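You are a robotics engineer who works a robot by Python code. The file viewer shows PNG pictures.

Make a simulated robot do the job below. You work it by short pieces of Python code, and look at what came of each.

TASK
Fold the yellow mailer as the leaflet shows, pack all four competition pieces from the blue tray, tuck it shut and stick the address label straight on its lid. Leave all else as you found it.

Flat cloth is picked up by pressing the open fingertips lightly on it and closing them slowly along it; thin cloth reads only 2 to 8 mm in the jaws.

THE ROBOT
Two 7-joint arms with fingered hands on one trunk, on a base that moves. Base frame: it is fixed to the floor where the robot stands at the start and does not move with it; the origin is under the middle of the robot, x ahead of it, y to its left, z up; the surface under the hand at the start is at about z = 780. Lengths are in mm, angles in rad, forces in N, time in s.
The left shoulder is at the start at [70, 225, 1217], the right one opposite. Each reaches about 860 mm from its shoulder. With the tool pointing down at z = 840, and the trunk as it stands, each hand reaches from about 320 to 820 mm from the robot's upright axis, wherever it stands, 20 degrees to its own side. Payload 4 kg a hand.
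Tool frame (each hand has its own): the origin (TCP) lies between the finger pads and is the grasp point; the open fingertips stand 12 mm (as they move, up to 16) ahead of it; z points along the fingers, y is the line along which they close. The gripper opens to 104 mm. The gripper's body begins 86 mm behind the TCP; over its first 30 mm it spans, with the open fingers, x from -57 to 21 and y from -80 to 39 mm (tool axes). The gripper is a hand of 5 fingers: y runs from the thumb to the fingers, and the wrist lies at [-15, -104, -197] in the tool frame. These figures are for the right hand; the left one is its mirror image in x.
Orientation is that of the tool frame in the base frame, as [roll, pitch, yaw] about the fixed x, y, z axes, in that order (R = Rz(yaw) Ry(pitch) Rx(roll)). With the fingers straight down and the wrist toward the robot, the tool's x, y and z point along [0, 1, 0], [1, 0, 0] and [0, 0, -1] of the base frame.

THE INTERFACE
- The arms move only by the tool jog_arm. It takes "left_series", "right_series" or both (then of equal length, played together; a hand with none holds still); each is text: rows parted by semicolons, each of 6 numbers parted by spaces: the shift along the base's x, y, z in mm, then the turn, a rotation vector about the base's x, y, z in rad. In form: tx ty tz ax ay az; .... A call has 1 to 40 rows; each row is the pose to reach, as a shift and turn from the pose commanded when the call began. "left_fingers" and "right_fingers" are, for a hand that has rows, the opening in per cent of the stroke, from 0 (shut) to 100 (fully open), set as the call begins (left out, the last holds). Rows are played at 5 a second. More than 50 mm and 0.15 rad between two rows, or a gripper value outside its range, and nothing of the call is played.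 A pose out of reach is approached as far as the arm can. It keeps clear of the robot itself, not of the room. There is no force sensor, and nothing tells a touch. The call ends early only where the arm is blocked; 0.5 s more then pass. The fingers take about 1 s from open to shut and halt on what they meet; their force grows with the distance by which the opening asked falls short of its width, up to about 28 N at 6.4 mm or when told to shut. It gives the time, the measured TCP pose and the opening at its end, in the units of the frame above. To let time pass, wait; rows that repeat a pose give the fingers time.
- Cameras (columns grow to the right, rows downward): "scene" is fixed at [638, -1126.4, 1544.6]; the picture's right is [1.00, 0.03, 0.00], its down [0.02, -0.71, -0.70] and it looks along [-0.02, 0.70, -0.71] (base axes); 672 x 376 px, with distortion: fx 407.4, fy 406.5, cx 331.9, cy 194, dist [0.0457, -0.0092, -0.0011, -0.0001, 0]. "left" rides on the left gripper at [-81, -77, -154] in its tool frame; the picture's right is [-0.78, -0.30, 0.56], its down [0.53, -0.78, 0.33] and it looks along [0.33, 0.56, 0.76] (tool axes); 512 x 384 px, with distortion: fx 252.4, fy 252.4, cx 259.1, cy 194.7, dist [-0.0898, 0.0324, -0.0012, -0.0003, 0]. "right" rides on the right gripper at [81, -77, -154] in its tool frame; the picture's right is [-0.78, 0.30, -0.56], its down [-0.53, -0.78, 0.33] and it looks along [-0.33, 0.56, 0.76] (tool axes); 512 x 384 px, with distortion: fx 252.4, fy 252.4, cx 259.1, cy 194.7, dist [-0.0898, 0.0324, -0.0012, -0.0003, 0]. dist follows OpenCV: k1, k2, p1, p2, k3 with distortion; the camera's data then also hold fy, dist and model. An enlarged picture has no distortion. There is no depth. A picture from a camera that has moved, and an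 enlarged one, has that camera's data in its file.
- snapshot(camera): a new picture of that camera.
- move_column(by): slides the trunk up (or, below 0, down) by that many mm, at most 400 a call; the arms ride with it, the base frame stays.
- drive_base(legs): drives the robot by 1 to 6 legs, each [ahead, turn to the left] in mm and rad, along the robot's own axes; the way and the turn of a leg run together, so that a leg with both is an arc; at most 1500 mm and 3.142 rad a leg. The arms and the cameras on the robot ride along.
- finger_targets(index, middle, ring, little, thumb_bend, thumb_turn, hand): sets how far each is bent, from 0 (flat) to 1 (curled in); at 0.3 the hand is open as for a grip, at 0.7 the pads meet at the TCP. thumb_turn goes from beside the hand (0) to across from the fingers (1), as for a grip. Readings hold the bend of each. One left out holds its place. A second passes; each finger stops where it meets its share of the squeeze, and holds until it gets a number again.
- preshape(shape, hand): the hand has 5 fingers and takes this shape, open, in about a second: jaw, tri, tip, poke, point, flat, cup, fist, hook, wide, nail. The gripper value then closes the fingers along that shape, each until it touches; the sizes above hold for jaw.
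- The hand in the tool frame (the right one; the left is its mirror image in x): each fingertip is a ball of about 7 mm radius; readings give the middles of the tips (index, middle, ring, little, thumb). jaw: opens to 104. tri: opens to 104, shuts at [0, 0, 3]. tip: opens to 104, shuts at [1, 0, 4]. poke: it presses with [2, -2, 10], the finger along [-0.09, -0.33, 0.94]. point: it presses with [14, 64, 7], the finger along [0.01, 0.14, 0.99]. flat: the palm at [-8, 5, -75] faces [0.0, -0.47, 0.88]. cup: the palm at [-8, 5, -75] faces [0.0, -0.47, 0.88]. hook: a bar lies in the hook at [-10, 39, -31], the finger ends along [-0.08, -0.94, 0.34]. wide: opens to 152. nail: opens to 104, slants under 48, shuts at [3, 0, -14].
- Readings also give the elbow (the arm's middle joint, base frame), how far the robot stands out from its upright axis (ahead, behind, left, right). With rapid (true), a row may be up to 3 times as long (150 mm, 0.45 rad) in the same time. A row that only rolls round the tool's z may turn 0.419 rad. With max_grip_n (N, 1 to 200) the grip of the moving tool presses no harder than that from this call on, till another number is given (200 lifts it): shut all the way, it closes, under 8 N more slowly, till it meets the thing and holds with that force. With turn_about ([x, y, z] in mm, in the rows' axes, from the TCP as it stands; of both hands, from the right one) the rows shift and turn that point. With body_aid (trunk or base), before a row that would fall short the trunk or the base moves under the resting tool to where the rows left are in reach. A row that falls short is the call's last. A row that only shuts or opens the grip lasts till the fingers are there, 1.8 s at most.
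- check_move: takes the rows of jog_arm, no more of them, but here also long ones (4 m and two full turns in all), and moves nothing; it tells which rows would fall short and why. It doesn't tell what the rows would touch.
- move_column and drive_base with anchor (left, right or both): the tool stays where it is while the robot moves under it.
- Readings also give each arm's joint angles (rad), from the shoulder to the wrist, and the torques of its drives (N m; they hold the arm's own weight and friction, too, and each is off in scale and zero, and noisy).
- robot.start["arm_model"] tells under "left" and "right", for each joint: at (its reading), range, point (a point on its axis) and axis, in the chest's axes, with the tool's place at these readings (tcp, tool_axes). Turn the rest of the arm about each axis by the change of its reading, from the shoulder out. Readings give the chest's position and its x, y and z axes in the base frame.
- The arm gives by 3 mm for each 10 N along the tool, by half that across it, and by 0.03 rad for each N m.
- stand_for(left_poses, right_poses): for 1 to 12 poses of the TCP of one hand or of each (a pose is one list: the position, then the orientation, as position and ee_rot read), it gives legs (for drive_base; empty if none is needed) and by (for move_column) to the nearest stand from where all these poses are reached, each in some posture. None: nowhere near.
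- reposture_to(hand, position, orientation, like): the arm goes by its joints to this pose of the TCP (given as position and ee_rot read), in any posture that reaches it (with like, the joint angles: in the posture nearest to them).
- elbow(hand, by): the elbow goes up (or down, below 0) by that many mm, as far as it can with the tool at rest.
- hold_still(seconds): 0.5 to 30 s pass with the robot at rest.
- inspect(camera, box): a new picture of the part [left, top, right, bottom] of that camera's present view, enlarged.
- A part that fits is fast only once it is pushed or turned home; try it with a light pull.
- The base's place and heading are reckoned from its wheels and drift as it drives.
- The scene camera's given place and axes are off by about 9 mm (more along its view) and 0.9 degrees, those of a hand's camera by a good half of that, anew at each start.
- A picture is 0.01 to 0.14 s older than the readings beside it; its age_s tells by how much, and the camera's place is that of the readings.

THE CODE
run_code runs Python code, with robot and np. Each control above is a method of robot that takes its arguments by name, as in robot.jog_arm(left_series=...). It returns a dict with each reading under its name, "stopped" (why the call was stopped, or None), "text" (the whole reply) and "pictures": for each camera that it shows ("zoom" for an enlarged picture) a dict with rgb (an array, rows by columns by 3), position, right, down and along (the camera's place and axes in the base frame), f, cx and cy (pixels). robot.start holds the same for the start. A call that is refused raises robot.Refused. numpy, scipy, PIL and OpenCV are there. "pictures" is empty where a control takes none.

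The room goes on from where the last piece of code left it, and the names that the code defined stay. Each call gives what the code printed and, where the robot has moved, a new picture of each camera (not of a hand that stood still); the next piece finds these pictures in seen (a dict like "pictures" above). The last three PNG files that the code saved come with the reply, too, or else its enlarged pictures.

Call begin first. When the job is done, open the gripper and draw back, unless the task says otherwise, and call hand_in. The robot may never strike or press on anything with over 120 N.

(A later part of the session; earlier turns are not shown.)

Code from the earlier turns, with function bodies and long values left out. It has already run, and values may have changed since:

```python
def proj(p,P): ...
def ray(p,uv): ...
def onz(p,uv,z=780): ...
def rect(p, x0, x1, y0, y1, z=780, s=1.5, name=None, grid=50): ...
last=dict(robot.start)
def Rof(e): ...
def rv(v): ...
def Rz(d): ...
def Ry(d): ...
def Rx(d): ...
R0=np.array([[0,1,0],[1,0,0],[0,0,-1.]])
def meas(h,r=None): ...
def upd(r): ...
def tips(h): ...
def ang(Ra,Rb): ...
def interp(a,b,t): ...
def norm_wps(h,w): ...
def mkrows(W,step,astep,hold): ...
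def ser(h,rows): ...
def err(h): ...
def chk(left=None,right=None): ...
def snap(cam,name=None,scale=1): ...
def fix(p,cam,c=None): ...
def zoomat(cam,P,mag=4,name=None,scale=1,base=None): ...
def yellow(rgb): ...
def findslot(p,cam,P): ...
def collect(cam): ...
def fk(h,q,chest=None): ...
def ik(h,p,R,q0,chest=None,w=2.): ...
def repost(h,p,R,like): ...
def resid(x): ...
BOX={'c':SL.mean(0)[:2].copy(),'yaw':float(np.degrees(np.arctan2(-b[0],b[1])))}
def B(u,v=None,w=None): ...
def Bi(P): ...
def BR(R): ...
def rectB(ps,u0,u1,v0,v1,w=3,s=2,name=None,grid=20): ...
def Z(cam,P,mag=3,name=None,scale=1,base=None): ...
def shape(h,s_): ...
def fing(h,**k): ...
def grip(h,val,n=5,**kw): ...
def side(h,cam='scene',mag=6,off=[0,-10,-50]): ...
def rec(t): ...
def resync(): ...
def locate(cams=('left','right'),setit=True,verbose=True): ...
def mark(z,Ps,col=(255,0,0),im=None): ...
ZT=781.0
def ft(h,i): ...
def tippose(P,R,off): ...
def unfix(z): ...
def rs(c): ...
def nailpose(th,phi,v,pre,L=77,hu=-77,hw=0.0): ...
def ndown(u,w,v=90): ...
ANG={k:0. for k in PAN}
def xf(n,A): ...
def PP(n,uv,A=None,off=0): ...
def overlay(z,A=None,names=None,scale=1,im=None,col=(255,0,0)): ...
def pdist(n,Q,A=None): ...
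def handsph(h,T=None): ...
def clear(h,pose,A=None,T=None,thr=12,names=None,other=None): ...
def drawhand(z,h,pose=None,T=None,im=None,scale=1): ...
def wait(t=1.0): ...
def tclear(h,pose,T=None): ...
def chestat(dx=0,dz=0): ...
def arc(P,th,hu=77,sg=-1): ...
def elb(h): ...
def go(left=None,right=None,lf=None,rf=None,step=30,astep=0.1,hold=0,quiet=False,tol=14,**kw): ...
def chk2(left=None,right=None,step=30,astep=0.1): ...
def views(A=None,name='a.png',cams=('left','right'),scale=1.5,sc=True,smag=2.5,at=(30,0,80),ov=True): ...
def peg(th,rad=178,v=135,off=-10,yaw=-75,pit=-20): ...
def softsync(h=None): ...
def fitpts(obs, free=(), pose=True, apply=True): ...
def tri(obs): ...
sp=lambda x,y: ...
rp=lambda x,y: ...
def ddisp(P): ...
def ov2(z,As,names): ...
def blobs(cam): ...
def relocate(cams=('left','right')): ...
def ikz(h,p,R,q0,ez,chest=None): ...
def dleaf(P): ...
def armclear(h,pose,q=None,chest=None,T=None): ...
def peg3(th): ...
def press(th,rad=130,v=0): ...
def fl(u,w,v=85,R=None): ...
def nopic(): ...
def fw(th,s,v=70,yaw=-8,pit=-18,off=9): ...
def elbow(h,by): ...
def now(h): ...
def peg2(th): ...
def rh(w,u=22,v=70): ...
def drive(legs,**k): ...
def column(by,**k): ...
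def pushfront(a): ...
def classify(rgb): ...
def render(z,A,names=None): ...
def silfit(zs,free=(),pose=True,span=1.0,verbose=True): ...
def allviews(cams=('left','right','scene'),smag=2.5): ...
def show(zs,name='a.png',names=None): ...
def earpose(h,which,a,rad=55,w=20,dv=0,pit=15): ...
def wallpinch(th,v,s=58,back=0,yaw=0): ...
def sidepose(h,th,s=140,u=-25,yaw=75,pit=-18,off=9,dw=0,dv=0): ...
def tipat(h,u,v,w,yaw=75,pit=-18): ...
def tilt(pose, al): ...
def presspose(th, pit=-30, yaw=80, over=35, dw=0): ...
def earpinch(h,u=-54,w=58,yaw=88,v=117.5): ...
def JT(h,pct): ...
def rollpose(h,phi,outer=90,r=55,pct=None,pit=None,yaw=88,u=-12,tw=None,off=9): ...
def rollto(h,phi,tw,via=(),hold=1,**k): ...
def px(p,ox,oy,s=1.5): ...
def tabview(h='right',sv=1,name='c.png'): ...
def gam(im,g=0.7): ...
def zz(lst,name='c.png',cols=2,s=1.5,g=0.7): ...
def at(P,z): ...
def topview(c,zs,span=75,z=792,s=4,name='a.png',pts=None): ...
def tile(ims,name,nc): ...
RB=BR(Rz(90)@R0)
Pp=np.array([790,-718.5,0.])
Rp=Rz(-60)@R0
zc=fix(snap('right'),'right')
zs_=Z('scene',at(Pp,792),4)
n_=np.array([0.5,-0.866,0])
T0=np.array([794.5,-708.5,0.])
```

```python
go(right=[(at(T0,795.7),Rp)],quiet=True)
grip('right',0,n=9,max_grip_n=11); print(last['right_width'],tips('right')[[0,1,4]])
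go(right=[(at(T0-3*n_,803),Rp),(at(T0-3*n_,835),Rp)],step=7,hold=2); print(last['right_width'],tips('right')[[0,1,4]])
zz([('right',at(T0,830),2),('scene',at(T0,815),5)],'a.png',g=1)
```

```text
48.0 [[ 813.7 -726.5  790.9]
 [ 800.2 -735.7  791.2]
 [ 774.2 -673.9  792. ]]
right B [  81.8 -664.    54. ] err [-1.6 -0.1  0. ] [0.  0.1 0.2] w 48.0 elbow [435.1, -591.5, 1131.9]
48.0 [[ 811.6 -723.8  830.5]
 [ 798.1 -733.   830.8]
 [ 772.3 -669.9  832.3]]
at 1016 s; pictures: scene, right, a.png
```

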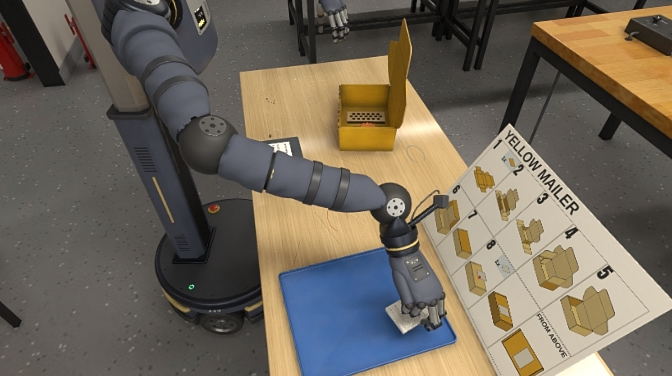

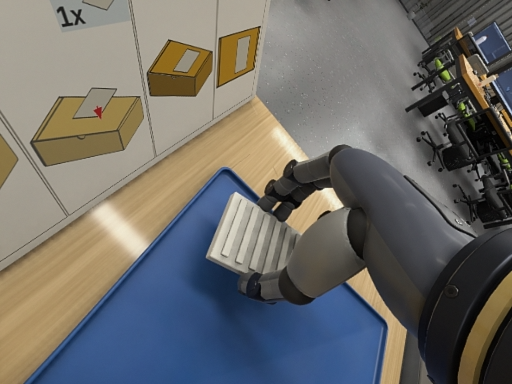

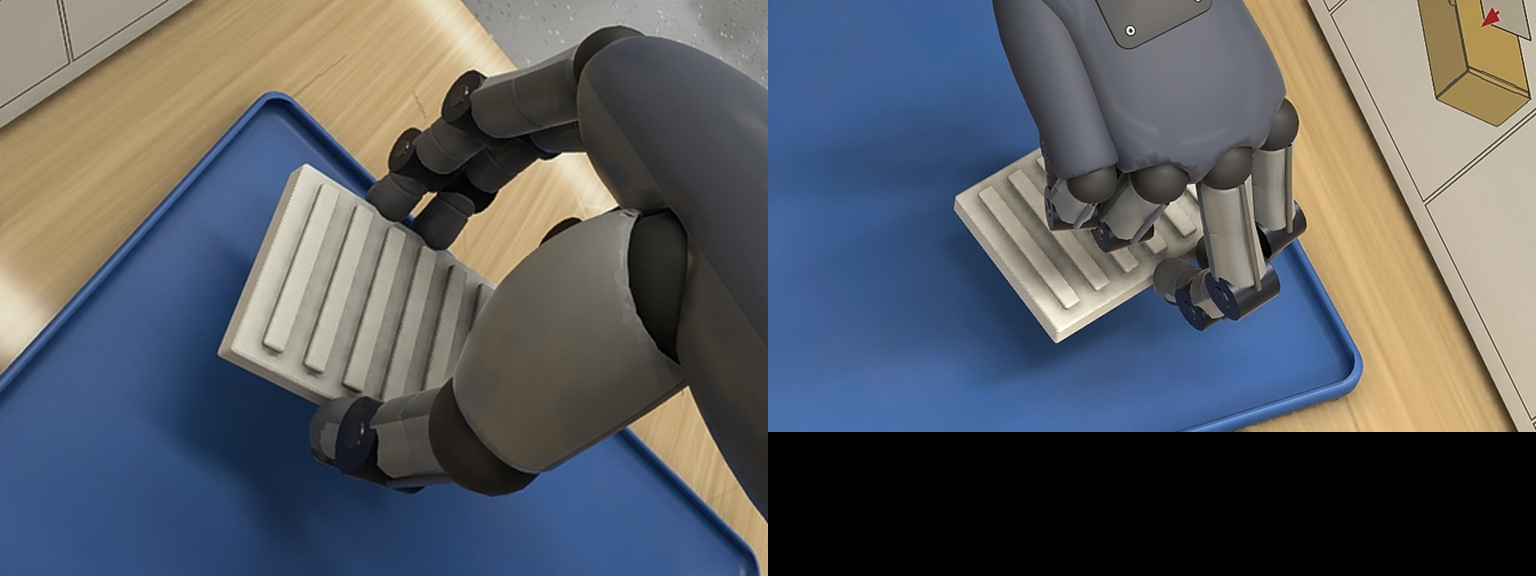

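```python
RB2=BR(Rz(87)@R0)
path=[(at(T0+[-15,10,0],885),Rp),(np.array([700,-520,915.]),Rz(25)@R0),(B(-5,-220,135),RB2),(B(2,44,125),RB2)]
print(chk2(right=path)); print([armclear('right',p) for p in path])
go(right=path,step=22,astep=0.08,hold=1); print(last['right_width'])
go(right=[(B(2,44,34),RB2)],step=14,hold=1)
zz([('right',B(5,40,15),2)],'b.png',cols=1,g=0.7)
for w in (27,24,22,20,18):
    go(right=[(B(2,44,w),RB2)],step=4,hold=2,quiet=True); print(w,Bi(meas('right')[0]),err('right')[0],last['right_width'])
    if err('right')[0][2]>1.6: break
zz([('right',B(5,40,15),2),('left',B(5,40,15),4)],'a.png',g=0.7)
```

```text
every row is in reach
['ik 0 q4 1.15 q6 -1.11 elbow [ 413. -615. 1156.] disp: hand 369 fore 347 leaf 126', 'ik 0 q4 1.72 q6 -0.67 elbow [ 322. -656. 1193.] disp: hand 255 fore 324 leaf 156', 'ik 0 q4 1.60 q6 -1.22 elbow [ 465. -552. 1096.] disp: hand 159 fore 237 leaf 215', 'ik 0 q4 1.29 q6 -1.07 elbow [ 554. -365. 1090.] disp: hand 235 fore 183 leaf 323']
right B [  0.1  44.8 124.1] err [-1.9  0.8 -0.9] [ 0.  -0.2 -0.1] w 48.9 elbow [566.0, -371.1, 1129.4]
48.9
right B [ 1.4 45.  33.9] err [-0.6  1.  -0.1] [ 0.1 -0.4  0. ] w 48.9 elbow [552.1, -350.0, 1082.7]
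27 [ 1.2 44.  27.1] [-0.8  0.   0.1] 48.6
24 [ 1.  44.6 23.2] [-1.   0.6 -0.8] 48.9
22 [-0.2 45.2 22.1] [-2.2  1.2  0.1] 49.0
20 [-0.1 45.2 21.7] [-2.1  1.2  1.7] 49.2
at 1032 s; pictures: scene, right, b.png, a.png
```

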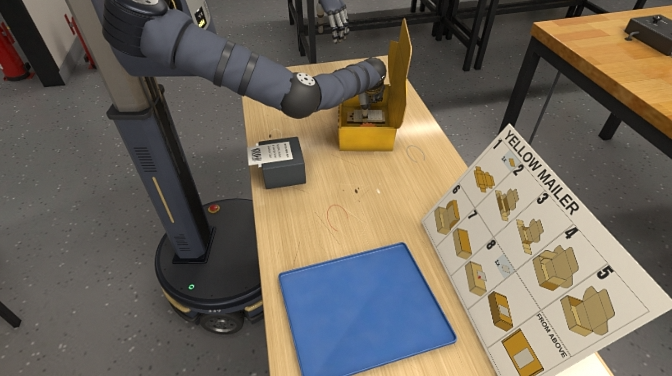

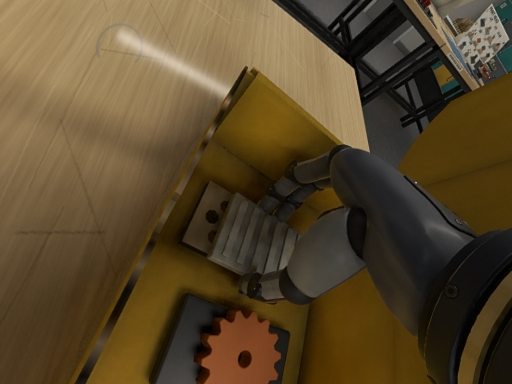

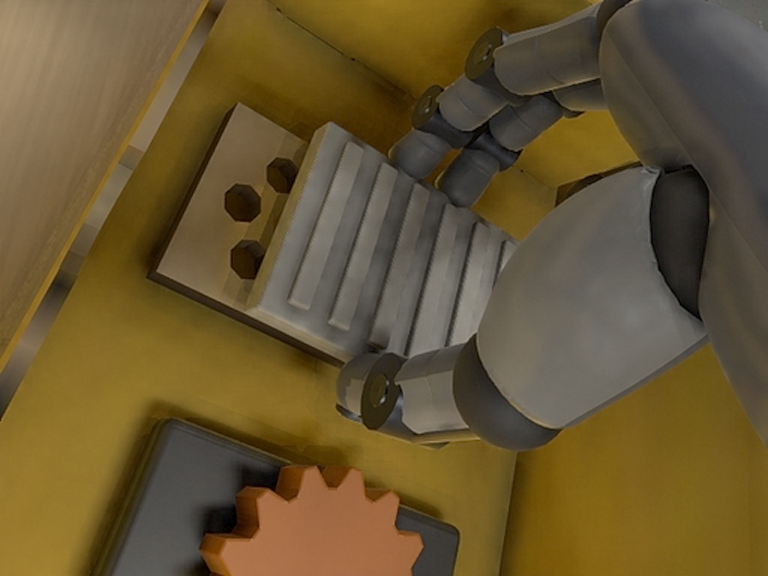

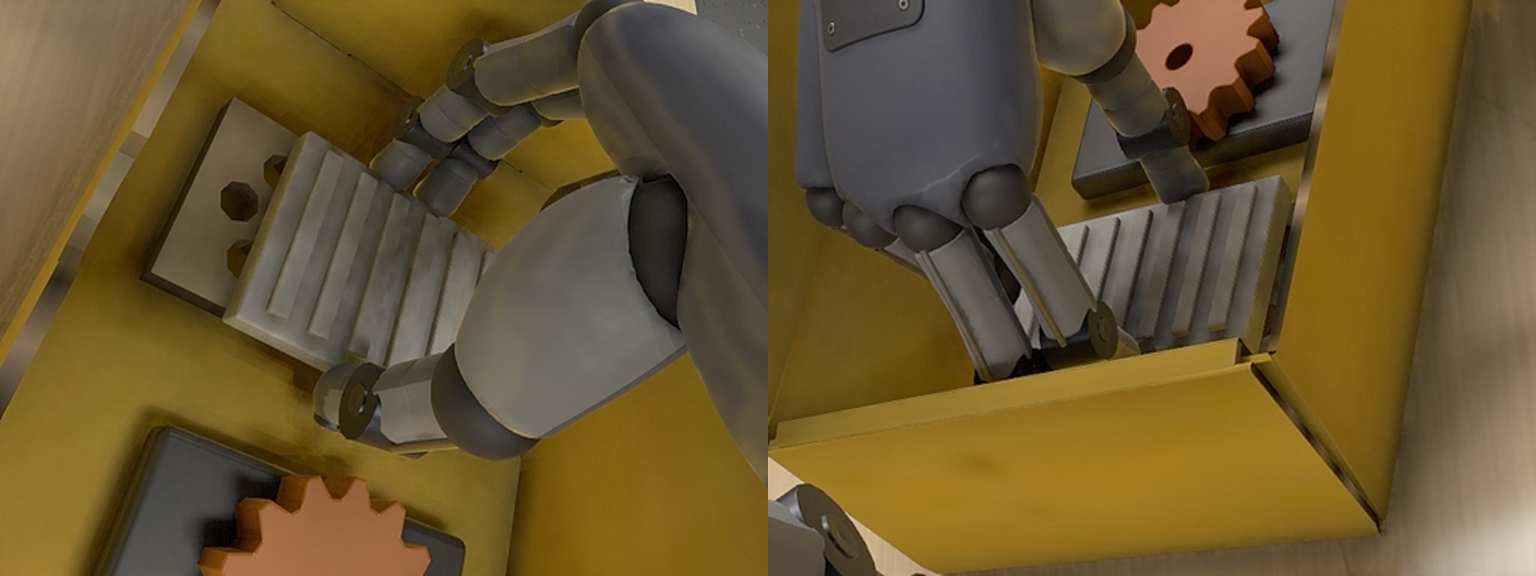

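```python
go(right=[(B(2,43,22),RB2)],quiet=True)
grip('right',70,n=5)
go(right=[(B(2,43,50),RB2),(B(-10,0,140),RB2)],step=12,hold=1)
zc=fix(snap('right'),'right'); zl=fix(snap('left'),'left')
tile([gam(rect(zc,620,800,-175,90,z=ZT+12,s=3,grid=50),0.7)],'a.png',1)
zs=allviews(); silfit(zs,['back','lid','wingL','wingR'],span=1); show(zs,'b.png')
```

```text
right B [-10.5   0.4 139.8] err [-0.5  0.4 -0.2] [ 0.1 -0.4  0. ] w 72.5 elbow [562.1, -421.1, 1138.3]
silfit [709.2 -42.8] -0.37 {'back': 86.0, 'lid': 0.1, 'wingL': 10.8, 'wingR': 0.4} cost 7481 -> 7090
at 1037 s; pictures: scene, right, a.png, b.png, s_b.png
```

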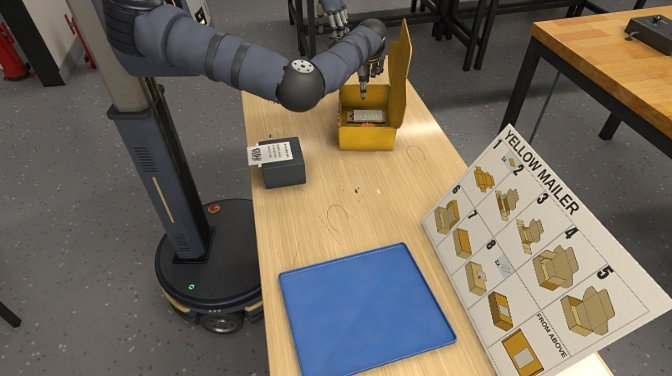

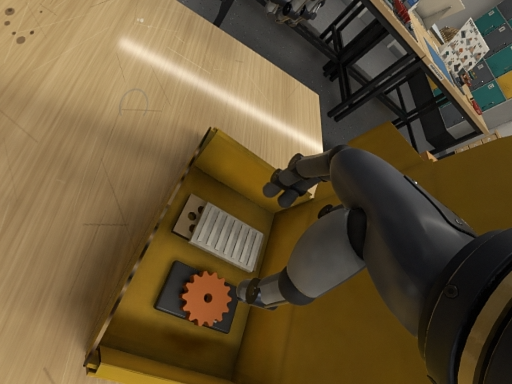

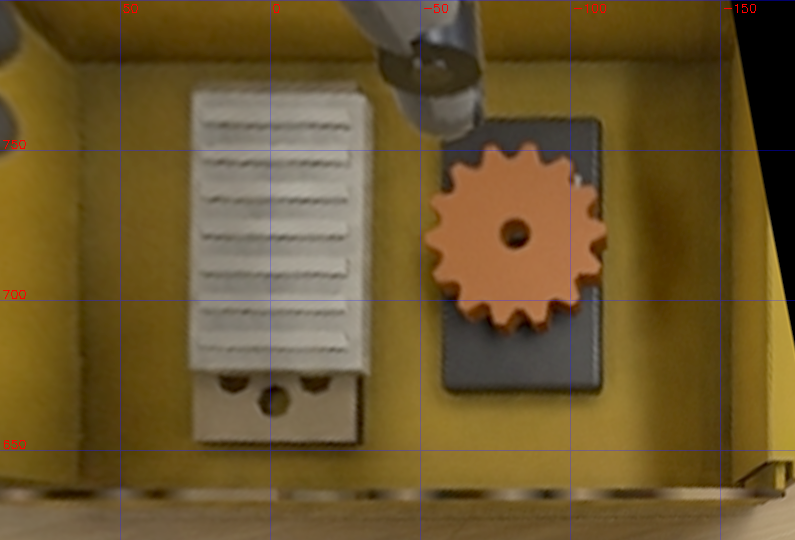

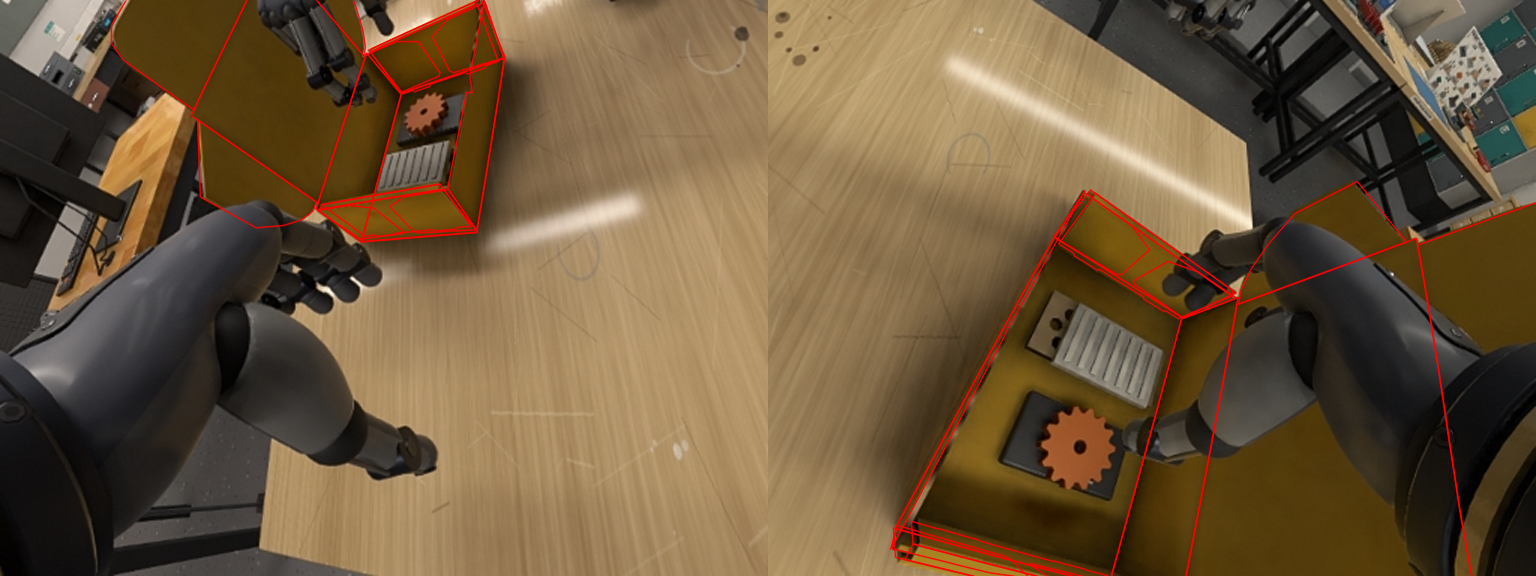

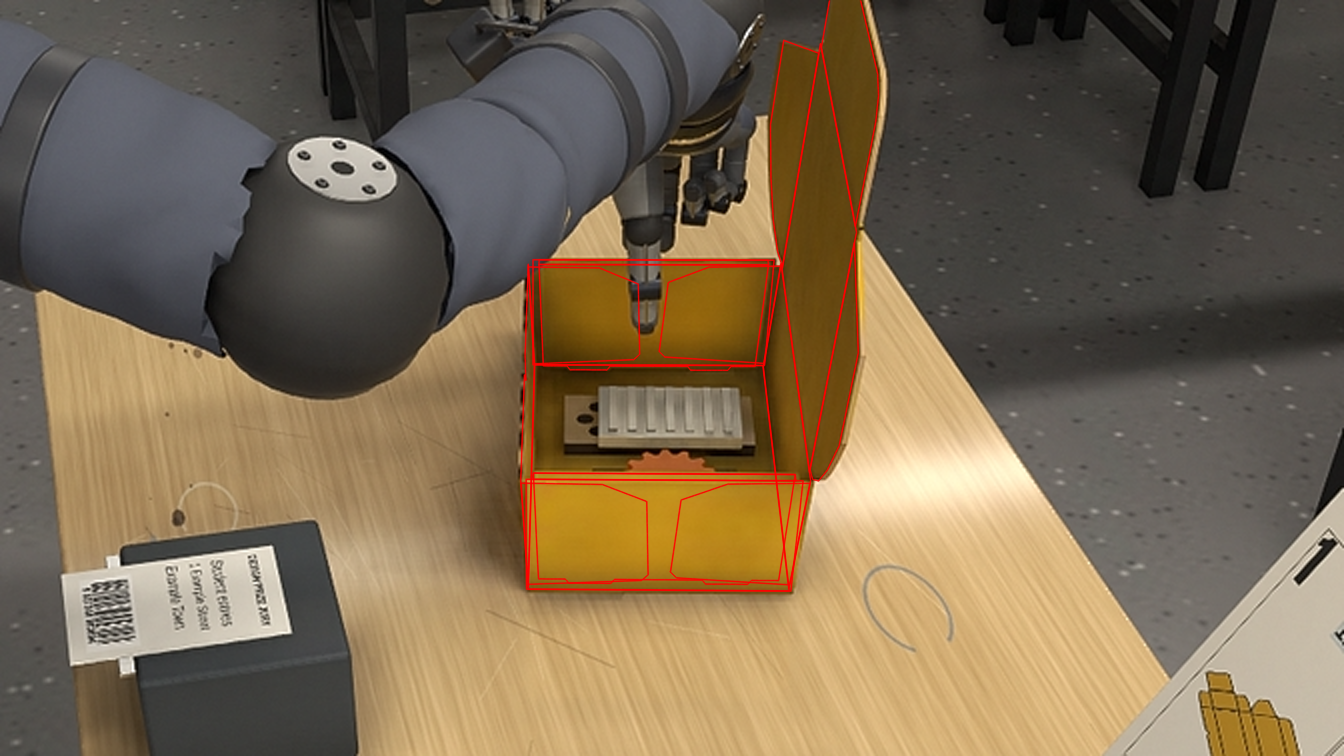

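```python
BOX['c']=np.array([709.4,-42.5]); BOX['yaw']=-0.2
def panelpt(n,uv,A=None,off=0): return PP(n,np.array(uv,float),A,off)
def flappinch(f,pit,r=57,v=15,lid=0.1,back=0):
    P=panelpt('flap',(305+r+back,v),{'flap':f,'lid':lid})
    return (B(P),BR(Ry(pit)@R0))
TRIL=np.array([[-9,7,4],[9,7,4],[25.4,-7.4,-55.3],[37.2,-7.9,-61.2],[0,-8,3.]])
wps=[(0,-18),(15,-25),(30,-35),(45,-45),(60,-55),(75,-66),(90,-77),(103,-86)]
for f,pit in wps:
    p=flappinch(f,pit); print(f,Bi(p[0]),clear('left',p,A={'flap':f},T=TRIL,thr=25),'|',armclear('left',p,T=TRIL))
pa=[(B(-60,150,330),BR(Rz(-25)@Ry(-15)@R0)),flappinch(0,-18,back=55)]
print(chk2(left=pa+[flappinch(f,pit) for f,pit in wps]))
print(chk2(right=[(B(-60,-260,170),BR(Rz(75)@R0))]))
```

```text
0 [ 96.5  15.  285.3] flap:index1 -4- | ik 0 q4 1.80 q6 -1.53 elbow [ 513.  232. 1084.] disp: hand 354 fore 365 leaf 400
15 [ 81.7  15.  284.4] flap:thumb2 -3+ | ik 0 q4 1.92 q6 -1.52 elbow [ 493.  230. 1048.] disp: hand 326 fore 339 leaf 406
30 [ 67.6  15.  279.7] flap:thumb2 -2+ | ik 0 q4 2.04 q6 -1.41 elbow [453. 218. 994.] disp: hand 286 fore 301 leaf 412
45 [ 55.2  15.  271.4] flap:thumb2 -2+ | ik 0 q4 2.09 q6 -1.19 elbow [394. 188. 941.] disp: hand 244 fore 261 leaf 416
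60 [ 45.3  15.  260.3] flap:index2 -2- | ik 0 q4 2.08 q6 -0.53 elbow [262. -10. 918.] disp: hand 200 fore 187 leaf 420
75 [ 38.7  15.  246.9] flap:middle2 -2- | ik 0 q4 2.00 q6 0.92 elbow [346. 228. 931.] disp: hand 155 fore 184 leaf 421
90 [ 35.8  15.  232.3] flap:middle2 -3- | ik 0 q4 1.85 q6 0.73 elbow [300. 191. 906.] disp: hand 115 fore 152 leaf 421
103 [ 36.4  15.  219.4] flap:index2 -3- | ik 0 q4 1.69 q6 0.91 elbow [319. 205. 914.] disp: hand 92 fore 136 leaf 416
every row is in reach
every row is in reach
at 1037 s; pictures: scene
```

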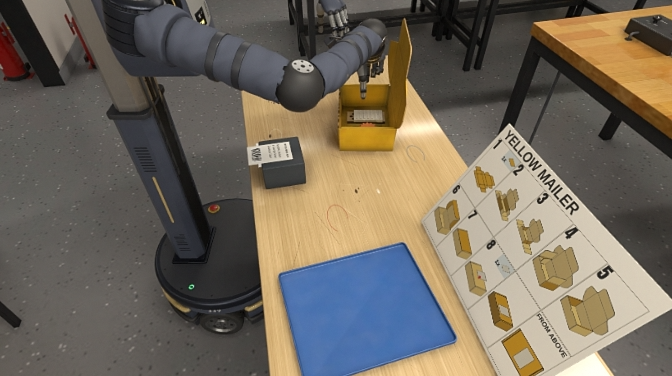

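```python
go(right=[(B(-30,-120,170),BR(Rz(85)@R0)),(B(-60,-280,170),BR(Rz(75)@R0))],step=25)
shape('left','tri')
go(left=[(B(-60,170,330),BR(Rz(-25)@Ry(-15)@R0)),(B(40,40,362),BR(Ry(-18)@R0)),flappinch(0,-18,back=62,v=25)],lf=45,step=25,hold=2)
print(Bi(tips('left')),last['left_joint angles'])
zs=allviews(); show(zs)
```

```text
right B [ -60.2 -278.6  170.4] err [-0.2  1.4  0.4] [ 0.2 -0.2 -0. ] w 72.5 elbow [397.6, -624.3, 1173.4]
left B [ 99.3  27.  347.4] err [-1.4  2.1  0.2] [0.1 0.  0.1] w 45.7 elbow [530.7, 252.2, 1152.0]
[[128.9  19.5 353.1]
 [129.1  36.4 353.5]
 [ 75.7  51.5 398. ]
 [ 72.1  63.3 403.7]
 [ 70.3  27.2 335.1]] [1.309, 0.445, -1.038, 1.782, 0.538, -1.555, 0.995]
at 1046 s; pictures: scene, right, left, a.png, s_a.png
```

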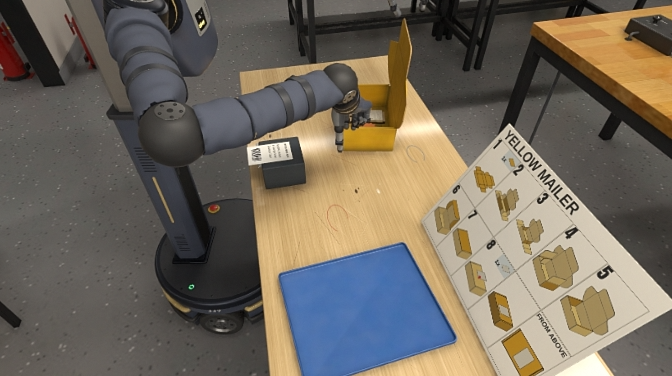

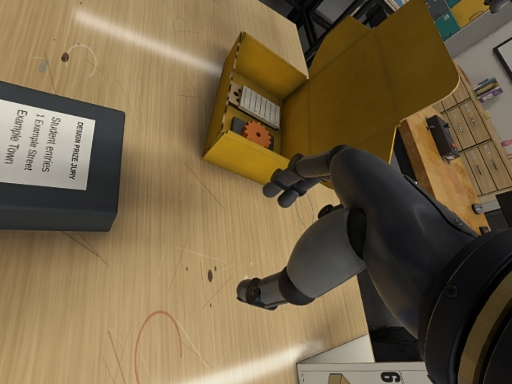

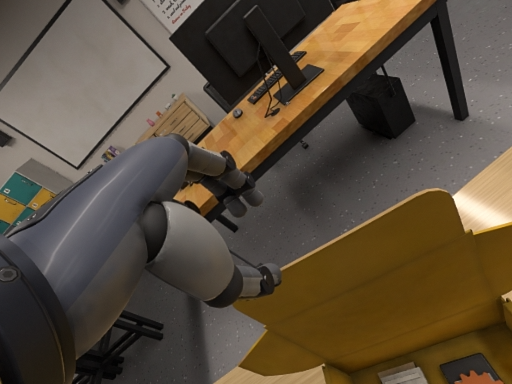

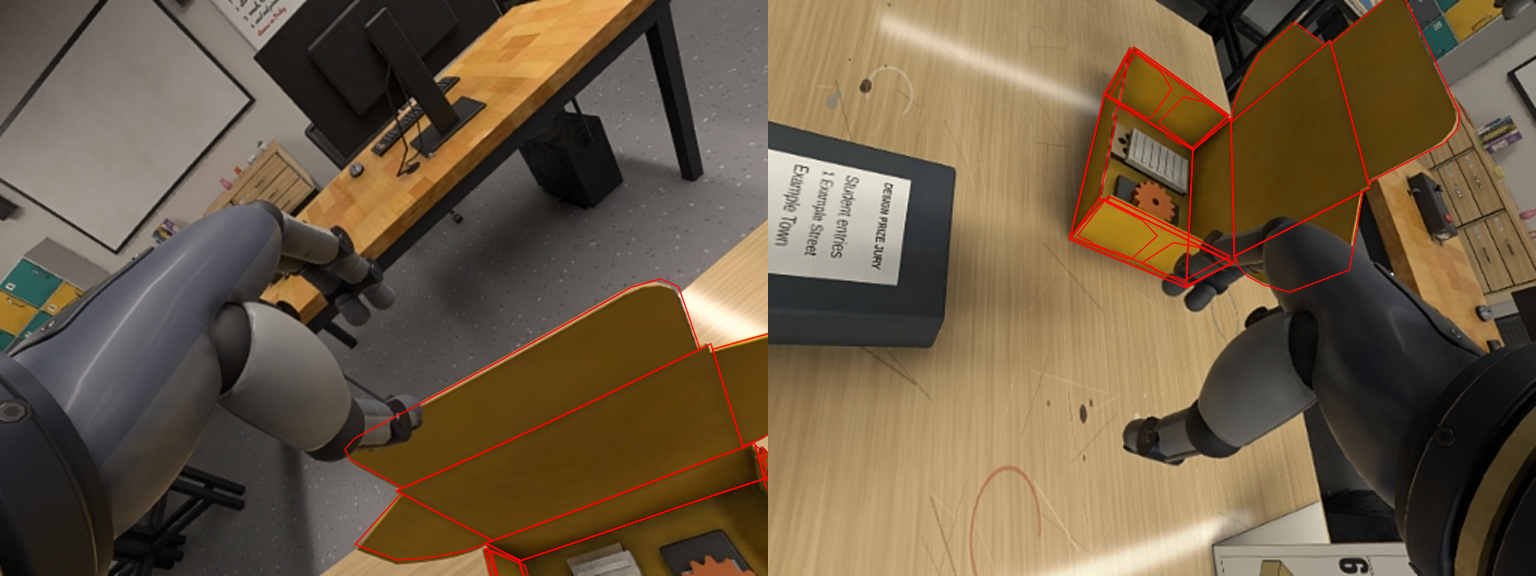

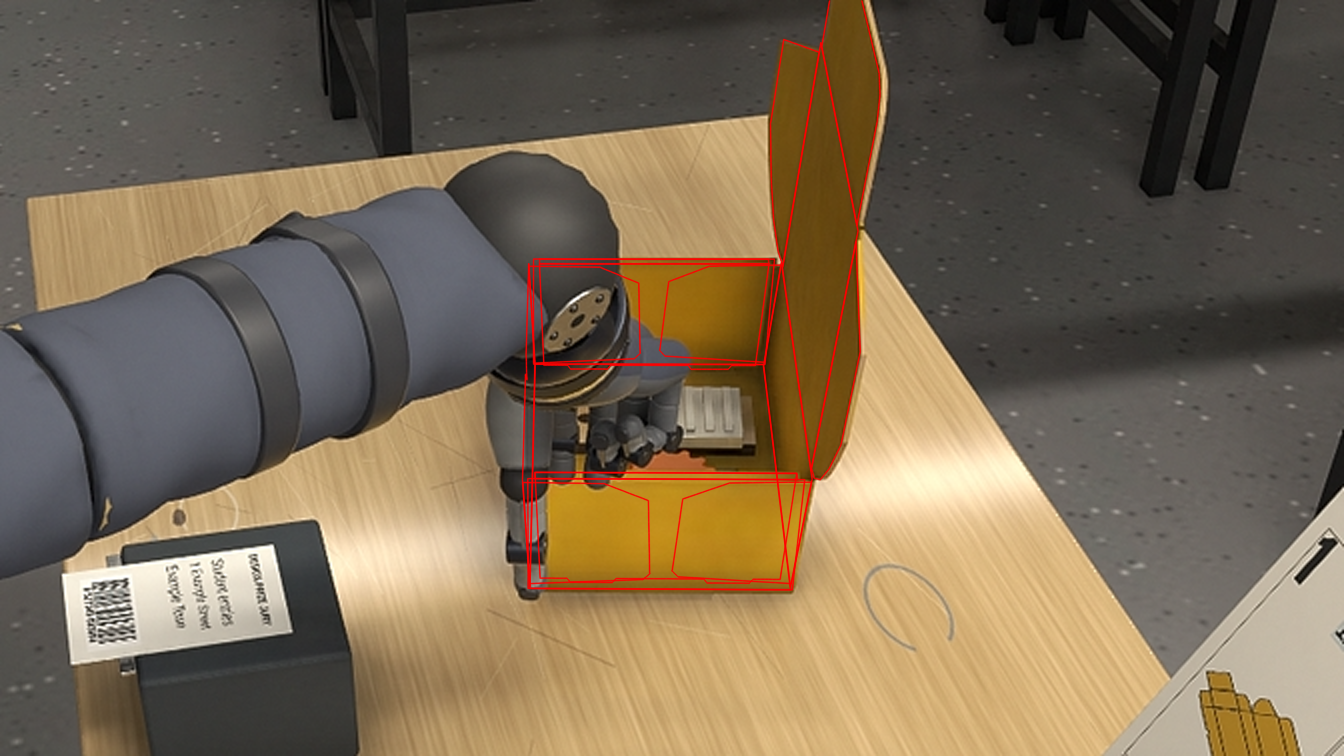

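```python
go(left=[flappinch(0,-15,v=25)],step=12,hold=1)
grip('left',0,n=7,max_grip_n=20); print(last['left_width'])
go(left=[flappinch(f,pit,v=25,r=r) for f,pit,r in ((7,-20,56.5),(15,-26,56),(30,-36,56),(45,-46,56))],step=5,astep=0.06,hold=2)
ANG['flap']=45
zs=[fix(snap('right'),'right'),Z('scene',B(50,0,170),2)]; show(zs)
```

```text
left B [ 98.2  26.2 286. ] err [1.7 1.2 0.7] [ 0.1 -0.1  0.2] w 45.7 elbow [521.6, 259.3, 1123.8]
1.0
left B [ 53.9  25.8 276.1] err [-1.9  0.8  5.4] [-0.2 -0.6 -0. ] w 0.0 elbow [464.3, 292.5, 1065.5]
at 1054 s; pictures: scene, left, a.png, s_a.png
```

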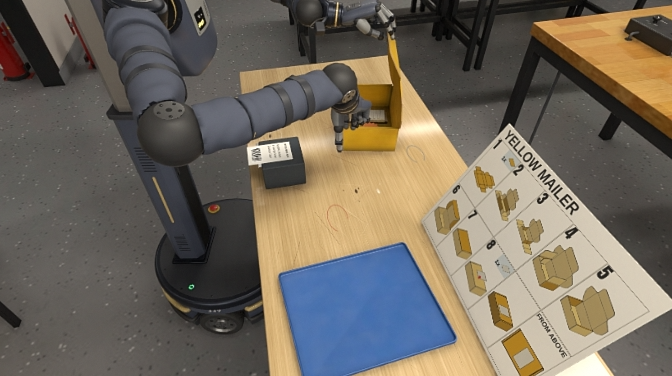

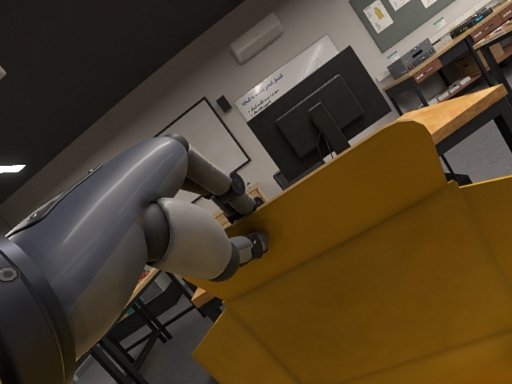

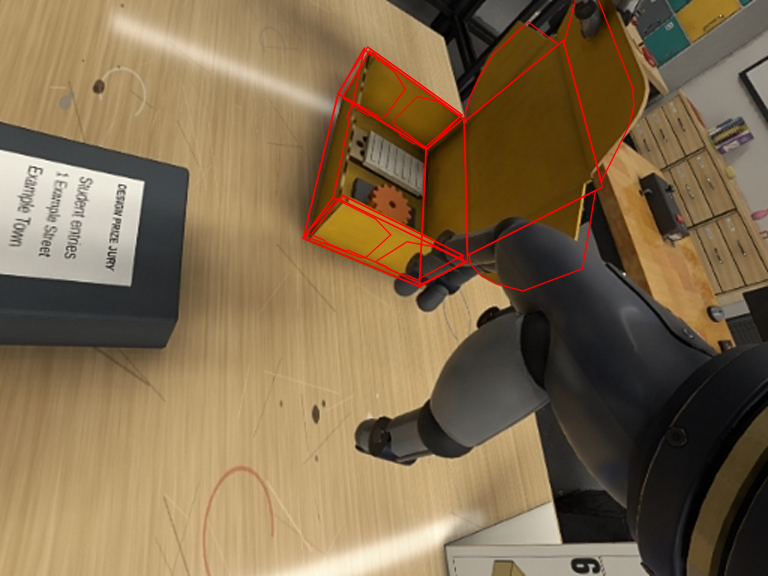

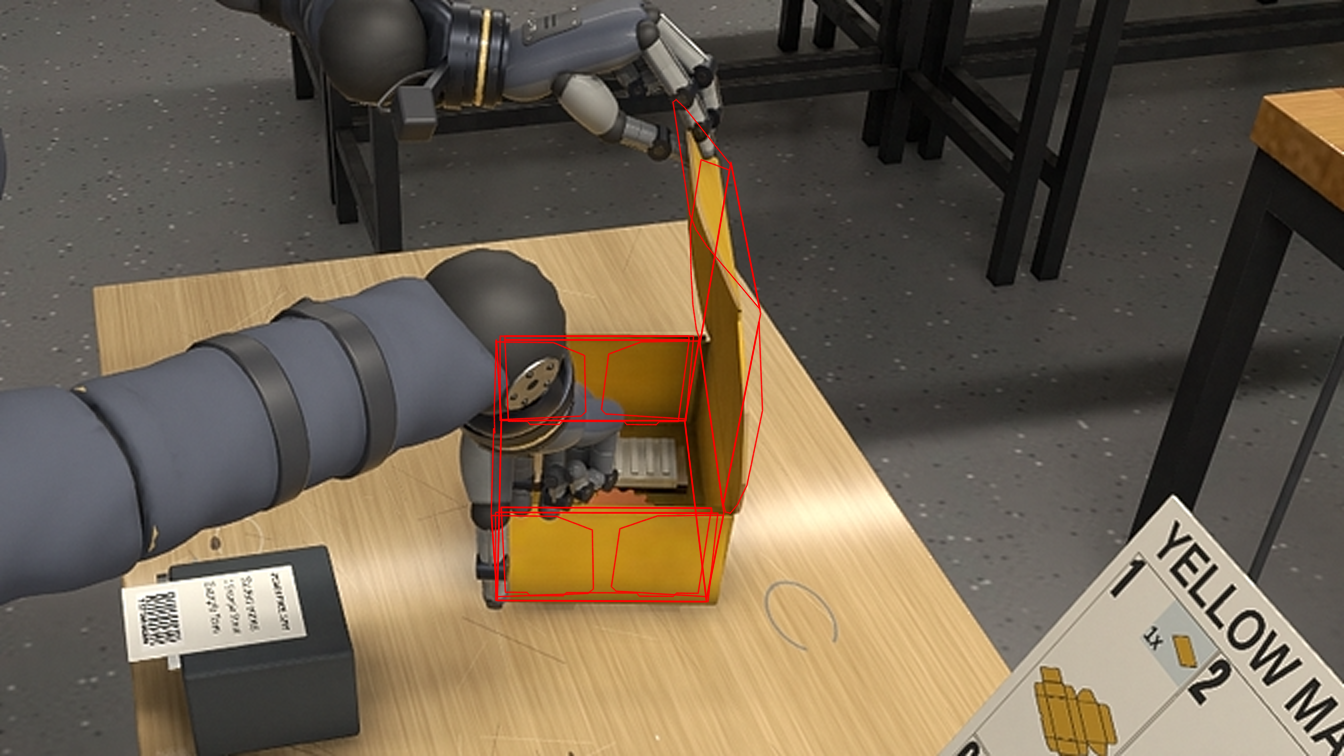

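```python
ANG.update(flap=25,lid=10,back=83)
zs=[fix(snap('left'),'left'),fix(snap('right'),'right'),Z('scene',B(50,0,150),2)]
silfit(zs,['back','lid','flap'],span=1); show(zs)
print(Bi(tips('left')), panelpt('flap',(305+54,25)))
```

```text
silfit [710.1 -41.8] -0.45 {'back': 83.0, 'lid': 10.0, 'flap': 27.2} cost 3894 -> 3377
[[ 60.9  15.9 276.3]
 [ 60.   31.5 278.1]
 [  3.1  50.9 317.9]
 [ -1.7  62.1 321. ]
 [ 50.3  26.2 270.9]] [ 51.5  25.  274.9]
at 1054 s; pictures: a.png, s_a.png
```

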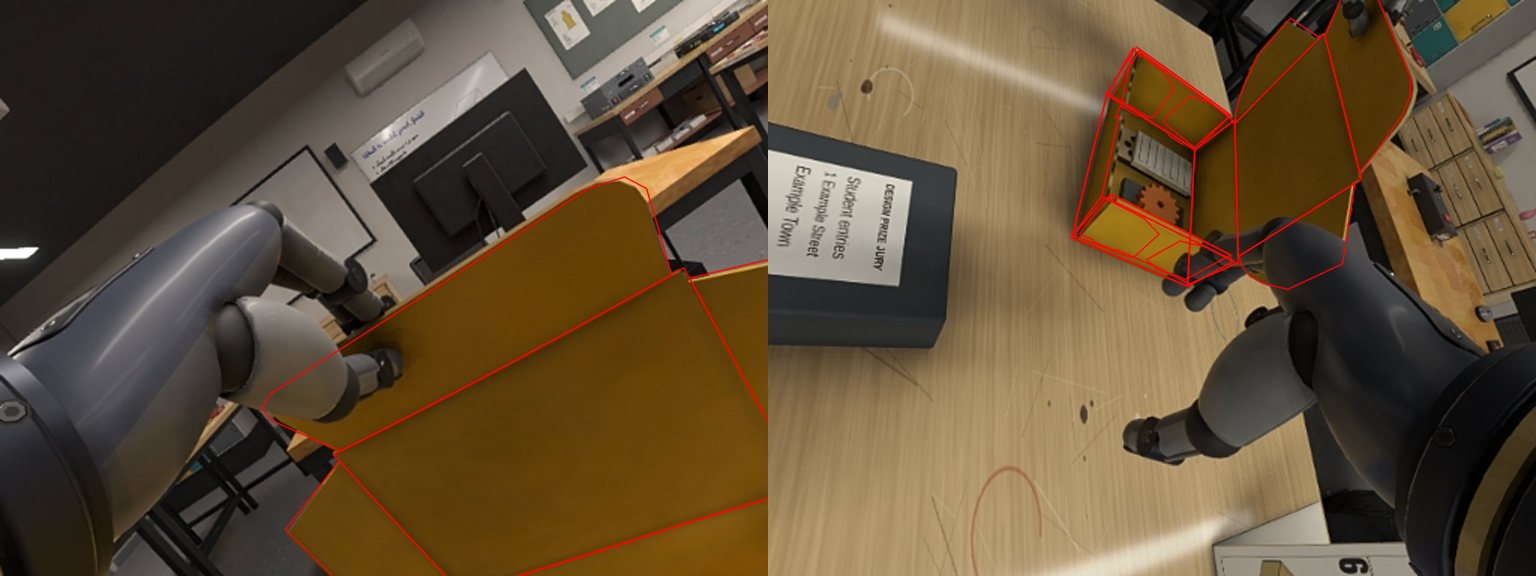

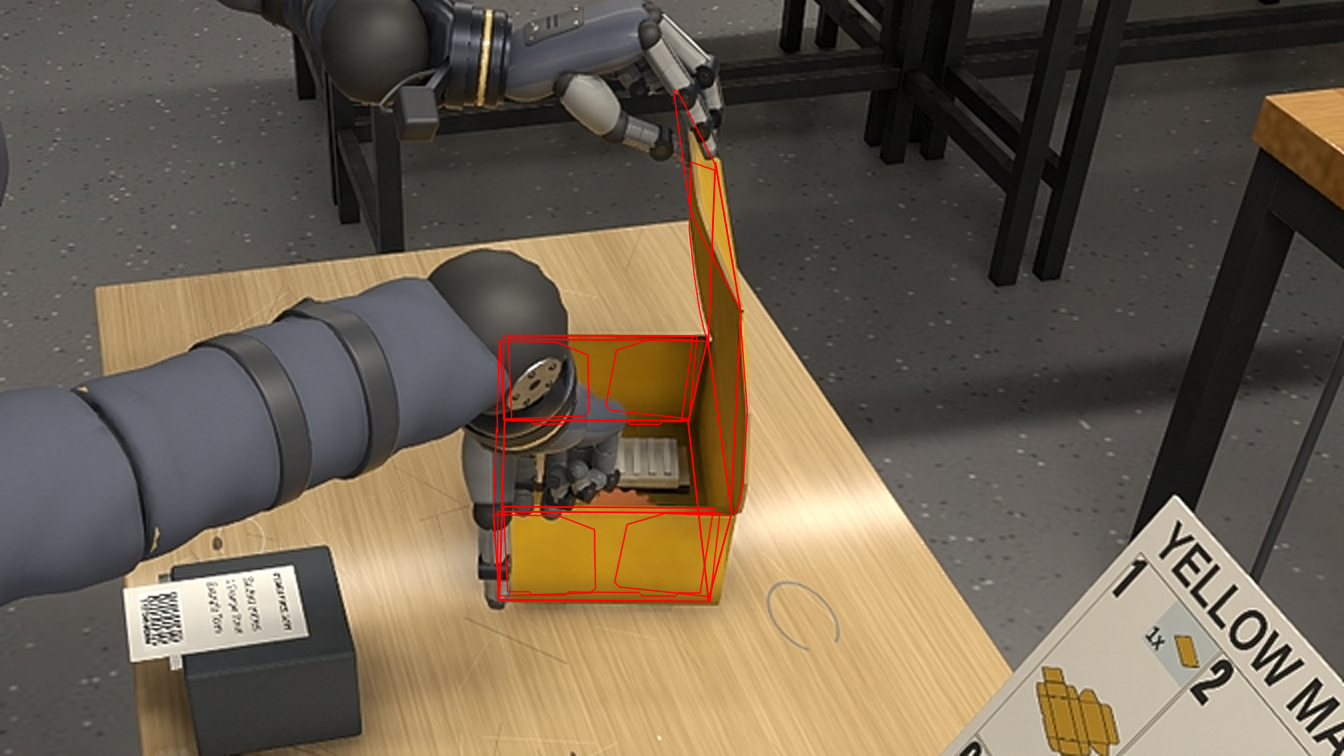

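```python
ANG.update(back=84,lid=2)
wp=[flappinch(f,pit,v=25,r=55,lid=2) for f,pit in ((55,-52),(65,-59),(75,-66),(85,-73))]
print([Bi(p[0]) for p in wp]); print(chk2(left=wp))
go(left=wp,step=5,astep=0.06,hold=2)
ANG.update(flap=80,lid=5,back=83)
zs=[fix(snap('left'),'left'),fix(snap('right'),'right'),Z('scene',B(50,0,150),2)]
silfit(zs,['back','lid','flap'],span=1,pose=False); show(zs); print(last['left_joint angles'],now('left'))
```

```text
[array([ 52.9,  25. , 262.8]), array([ 47.5,  25. , 254.9]), array([ 43.6,  25. , 246.1]), array([ 41.3,  25. , 236.8])]
every row is in reach
left B [ 40.4  25.9 240.7] err [-0.8  0.9  3.9] [-0.2 -0.5  0.1] w 0.0 elbow [428.8, 290.9, 1015.3]
silfit [710.1 -41.8] -0.45 {'back': 83.8, 'lid': 3.5, 'flap': 81.9} cost 4634 -> 4300
[0.752, 0.592, -1.429, 1.916, -1.136, -1.321, 1.763] ik 0 q4 1.92 q6 -1.32 elbow [ 428.  290. 1016.] disp: hand 138 fore 173 leaf 429
at 1057 s; pictures: scene, left, a.png, s_a.png
```

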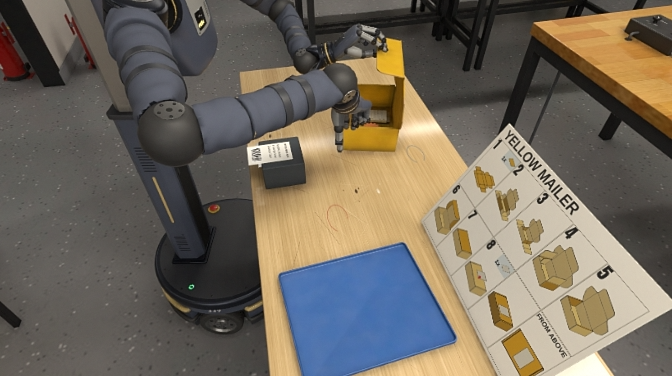

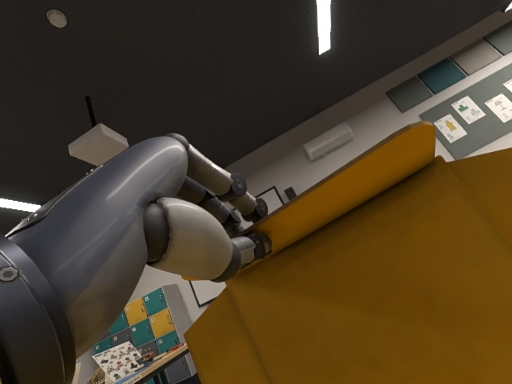

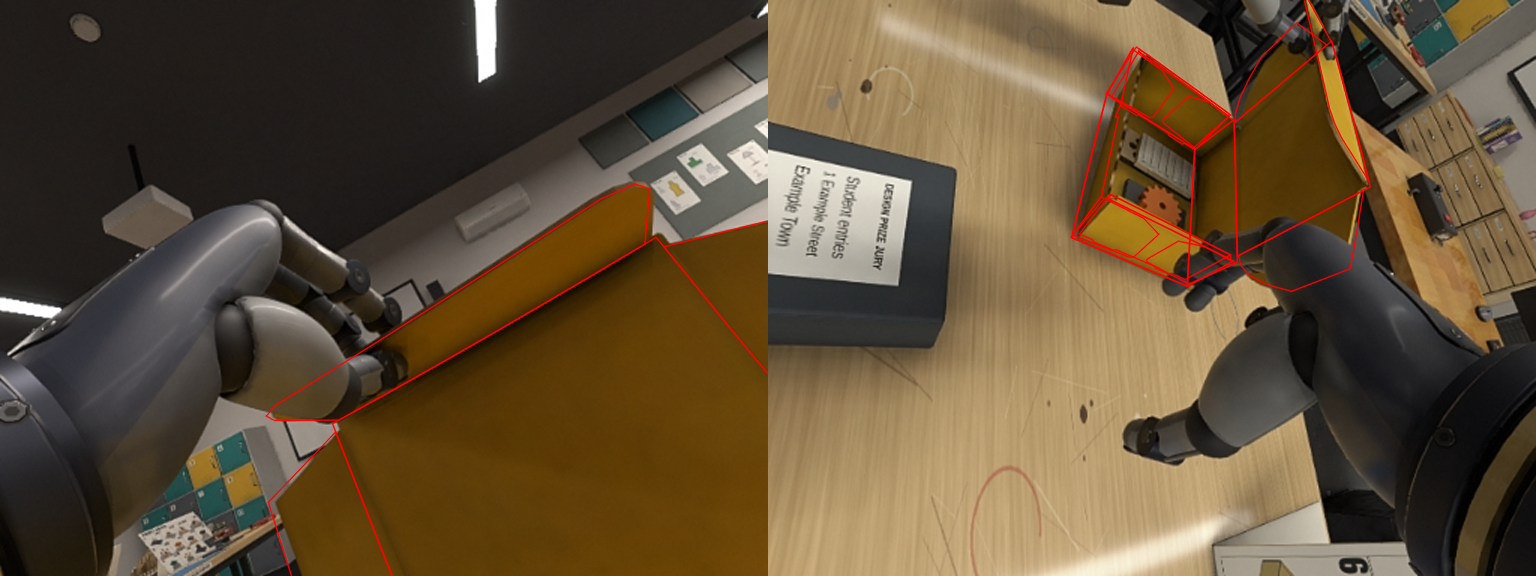

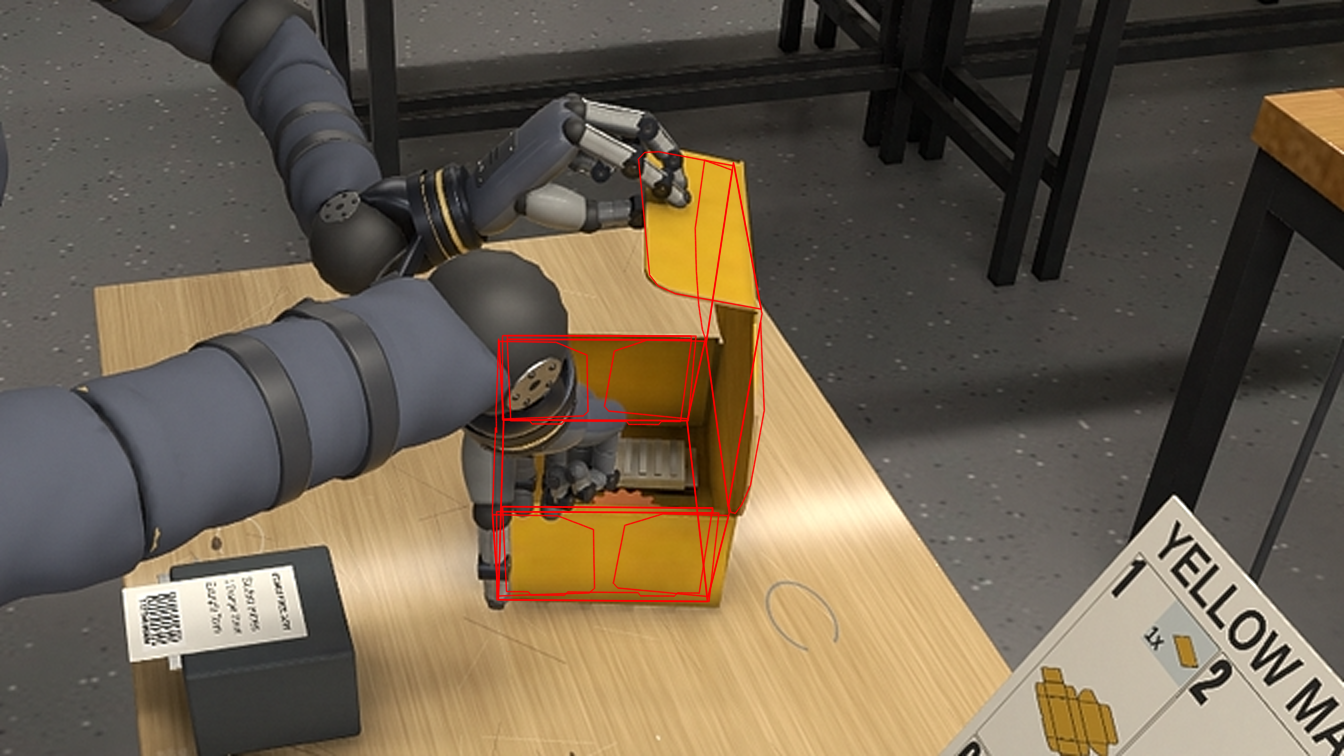

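```python
BOX['c']=np.array([717.,-42.]); BOX['yaw']=-1.5; ANG.update(lid=6,back=83,flap=80)
silfit(zs,['back','lid','flap'],span=1); 
print(Bi(meas('left')[0]),panelpt('flap',(305+55,25)))
show(zs)
```

```text
silfit [715.5 -41.3] -2.0 {'back': 83.0, 'lid': 6.0, 'flap': 80.4} cost 3534 -> 3410
[ 34.4  26.3 240.7] [ 35.1  25.  238.6]
at 1057 s; pictures: a.png, s_a.png
```

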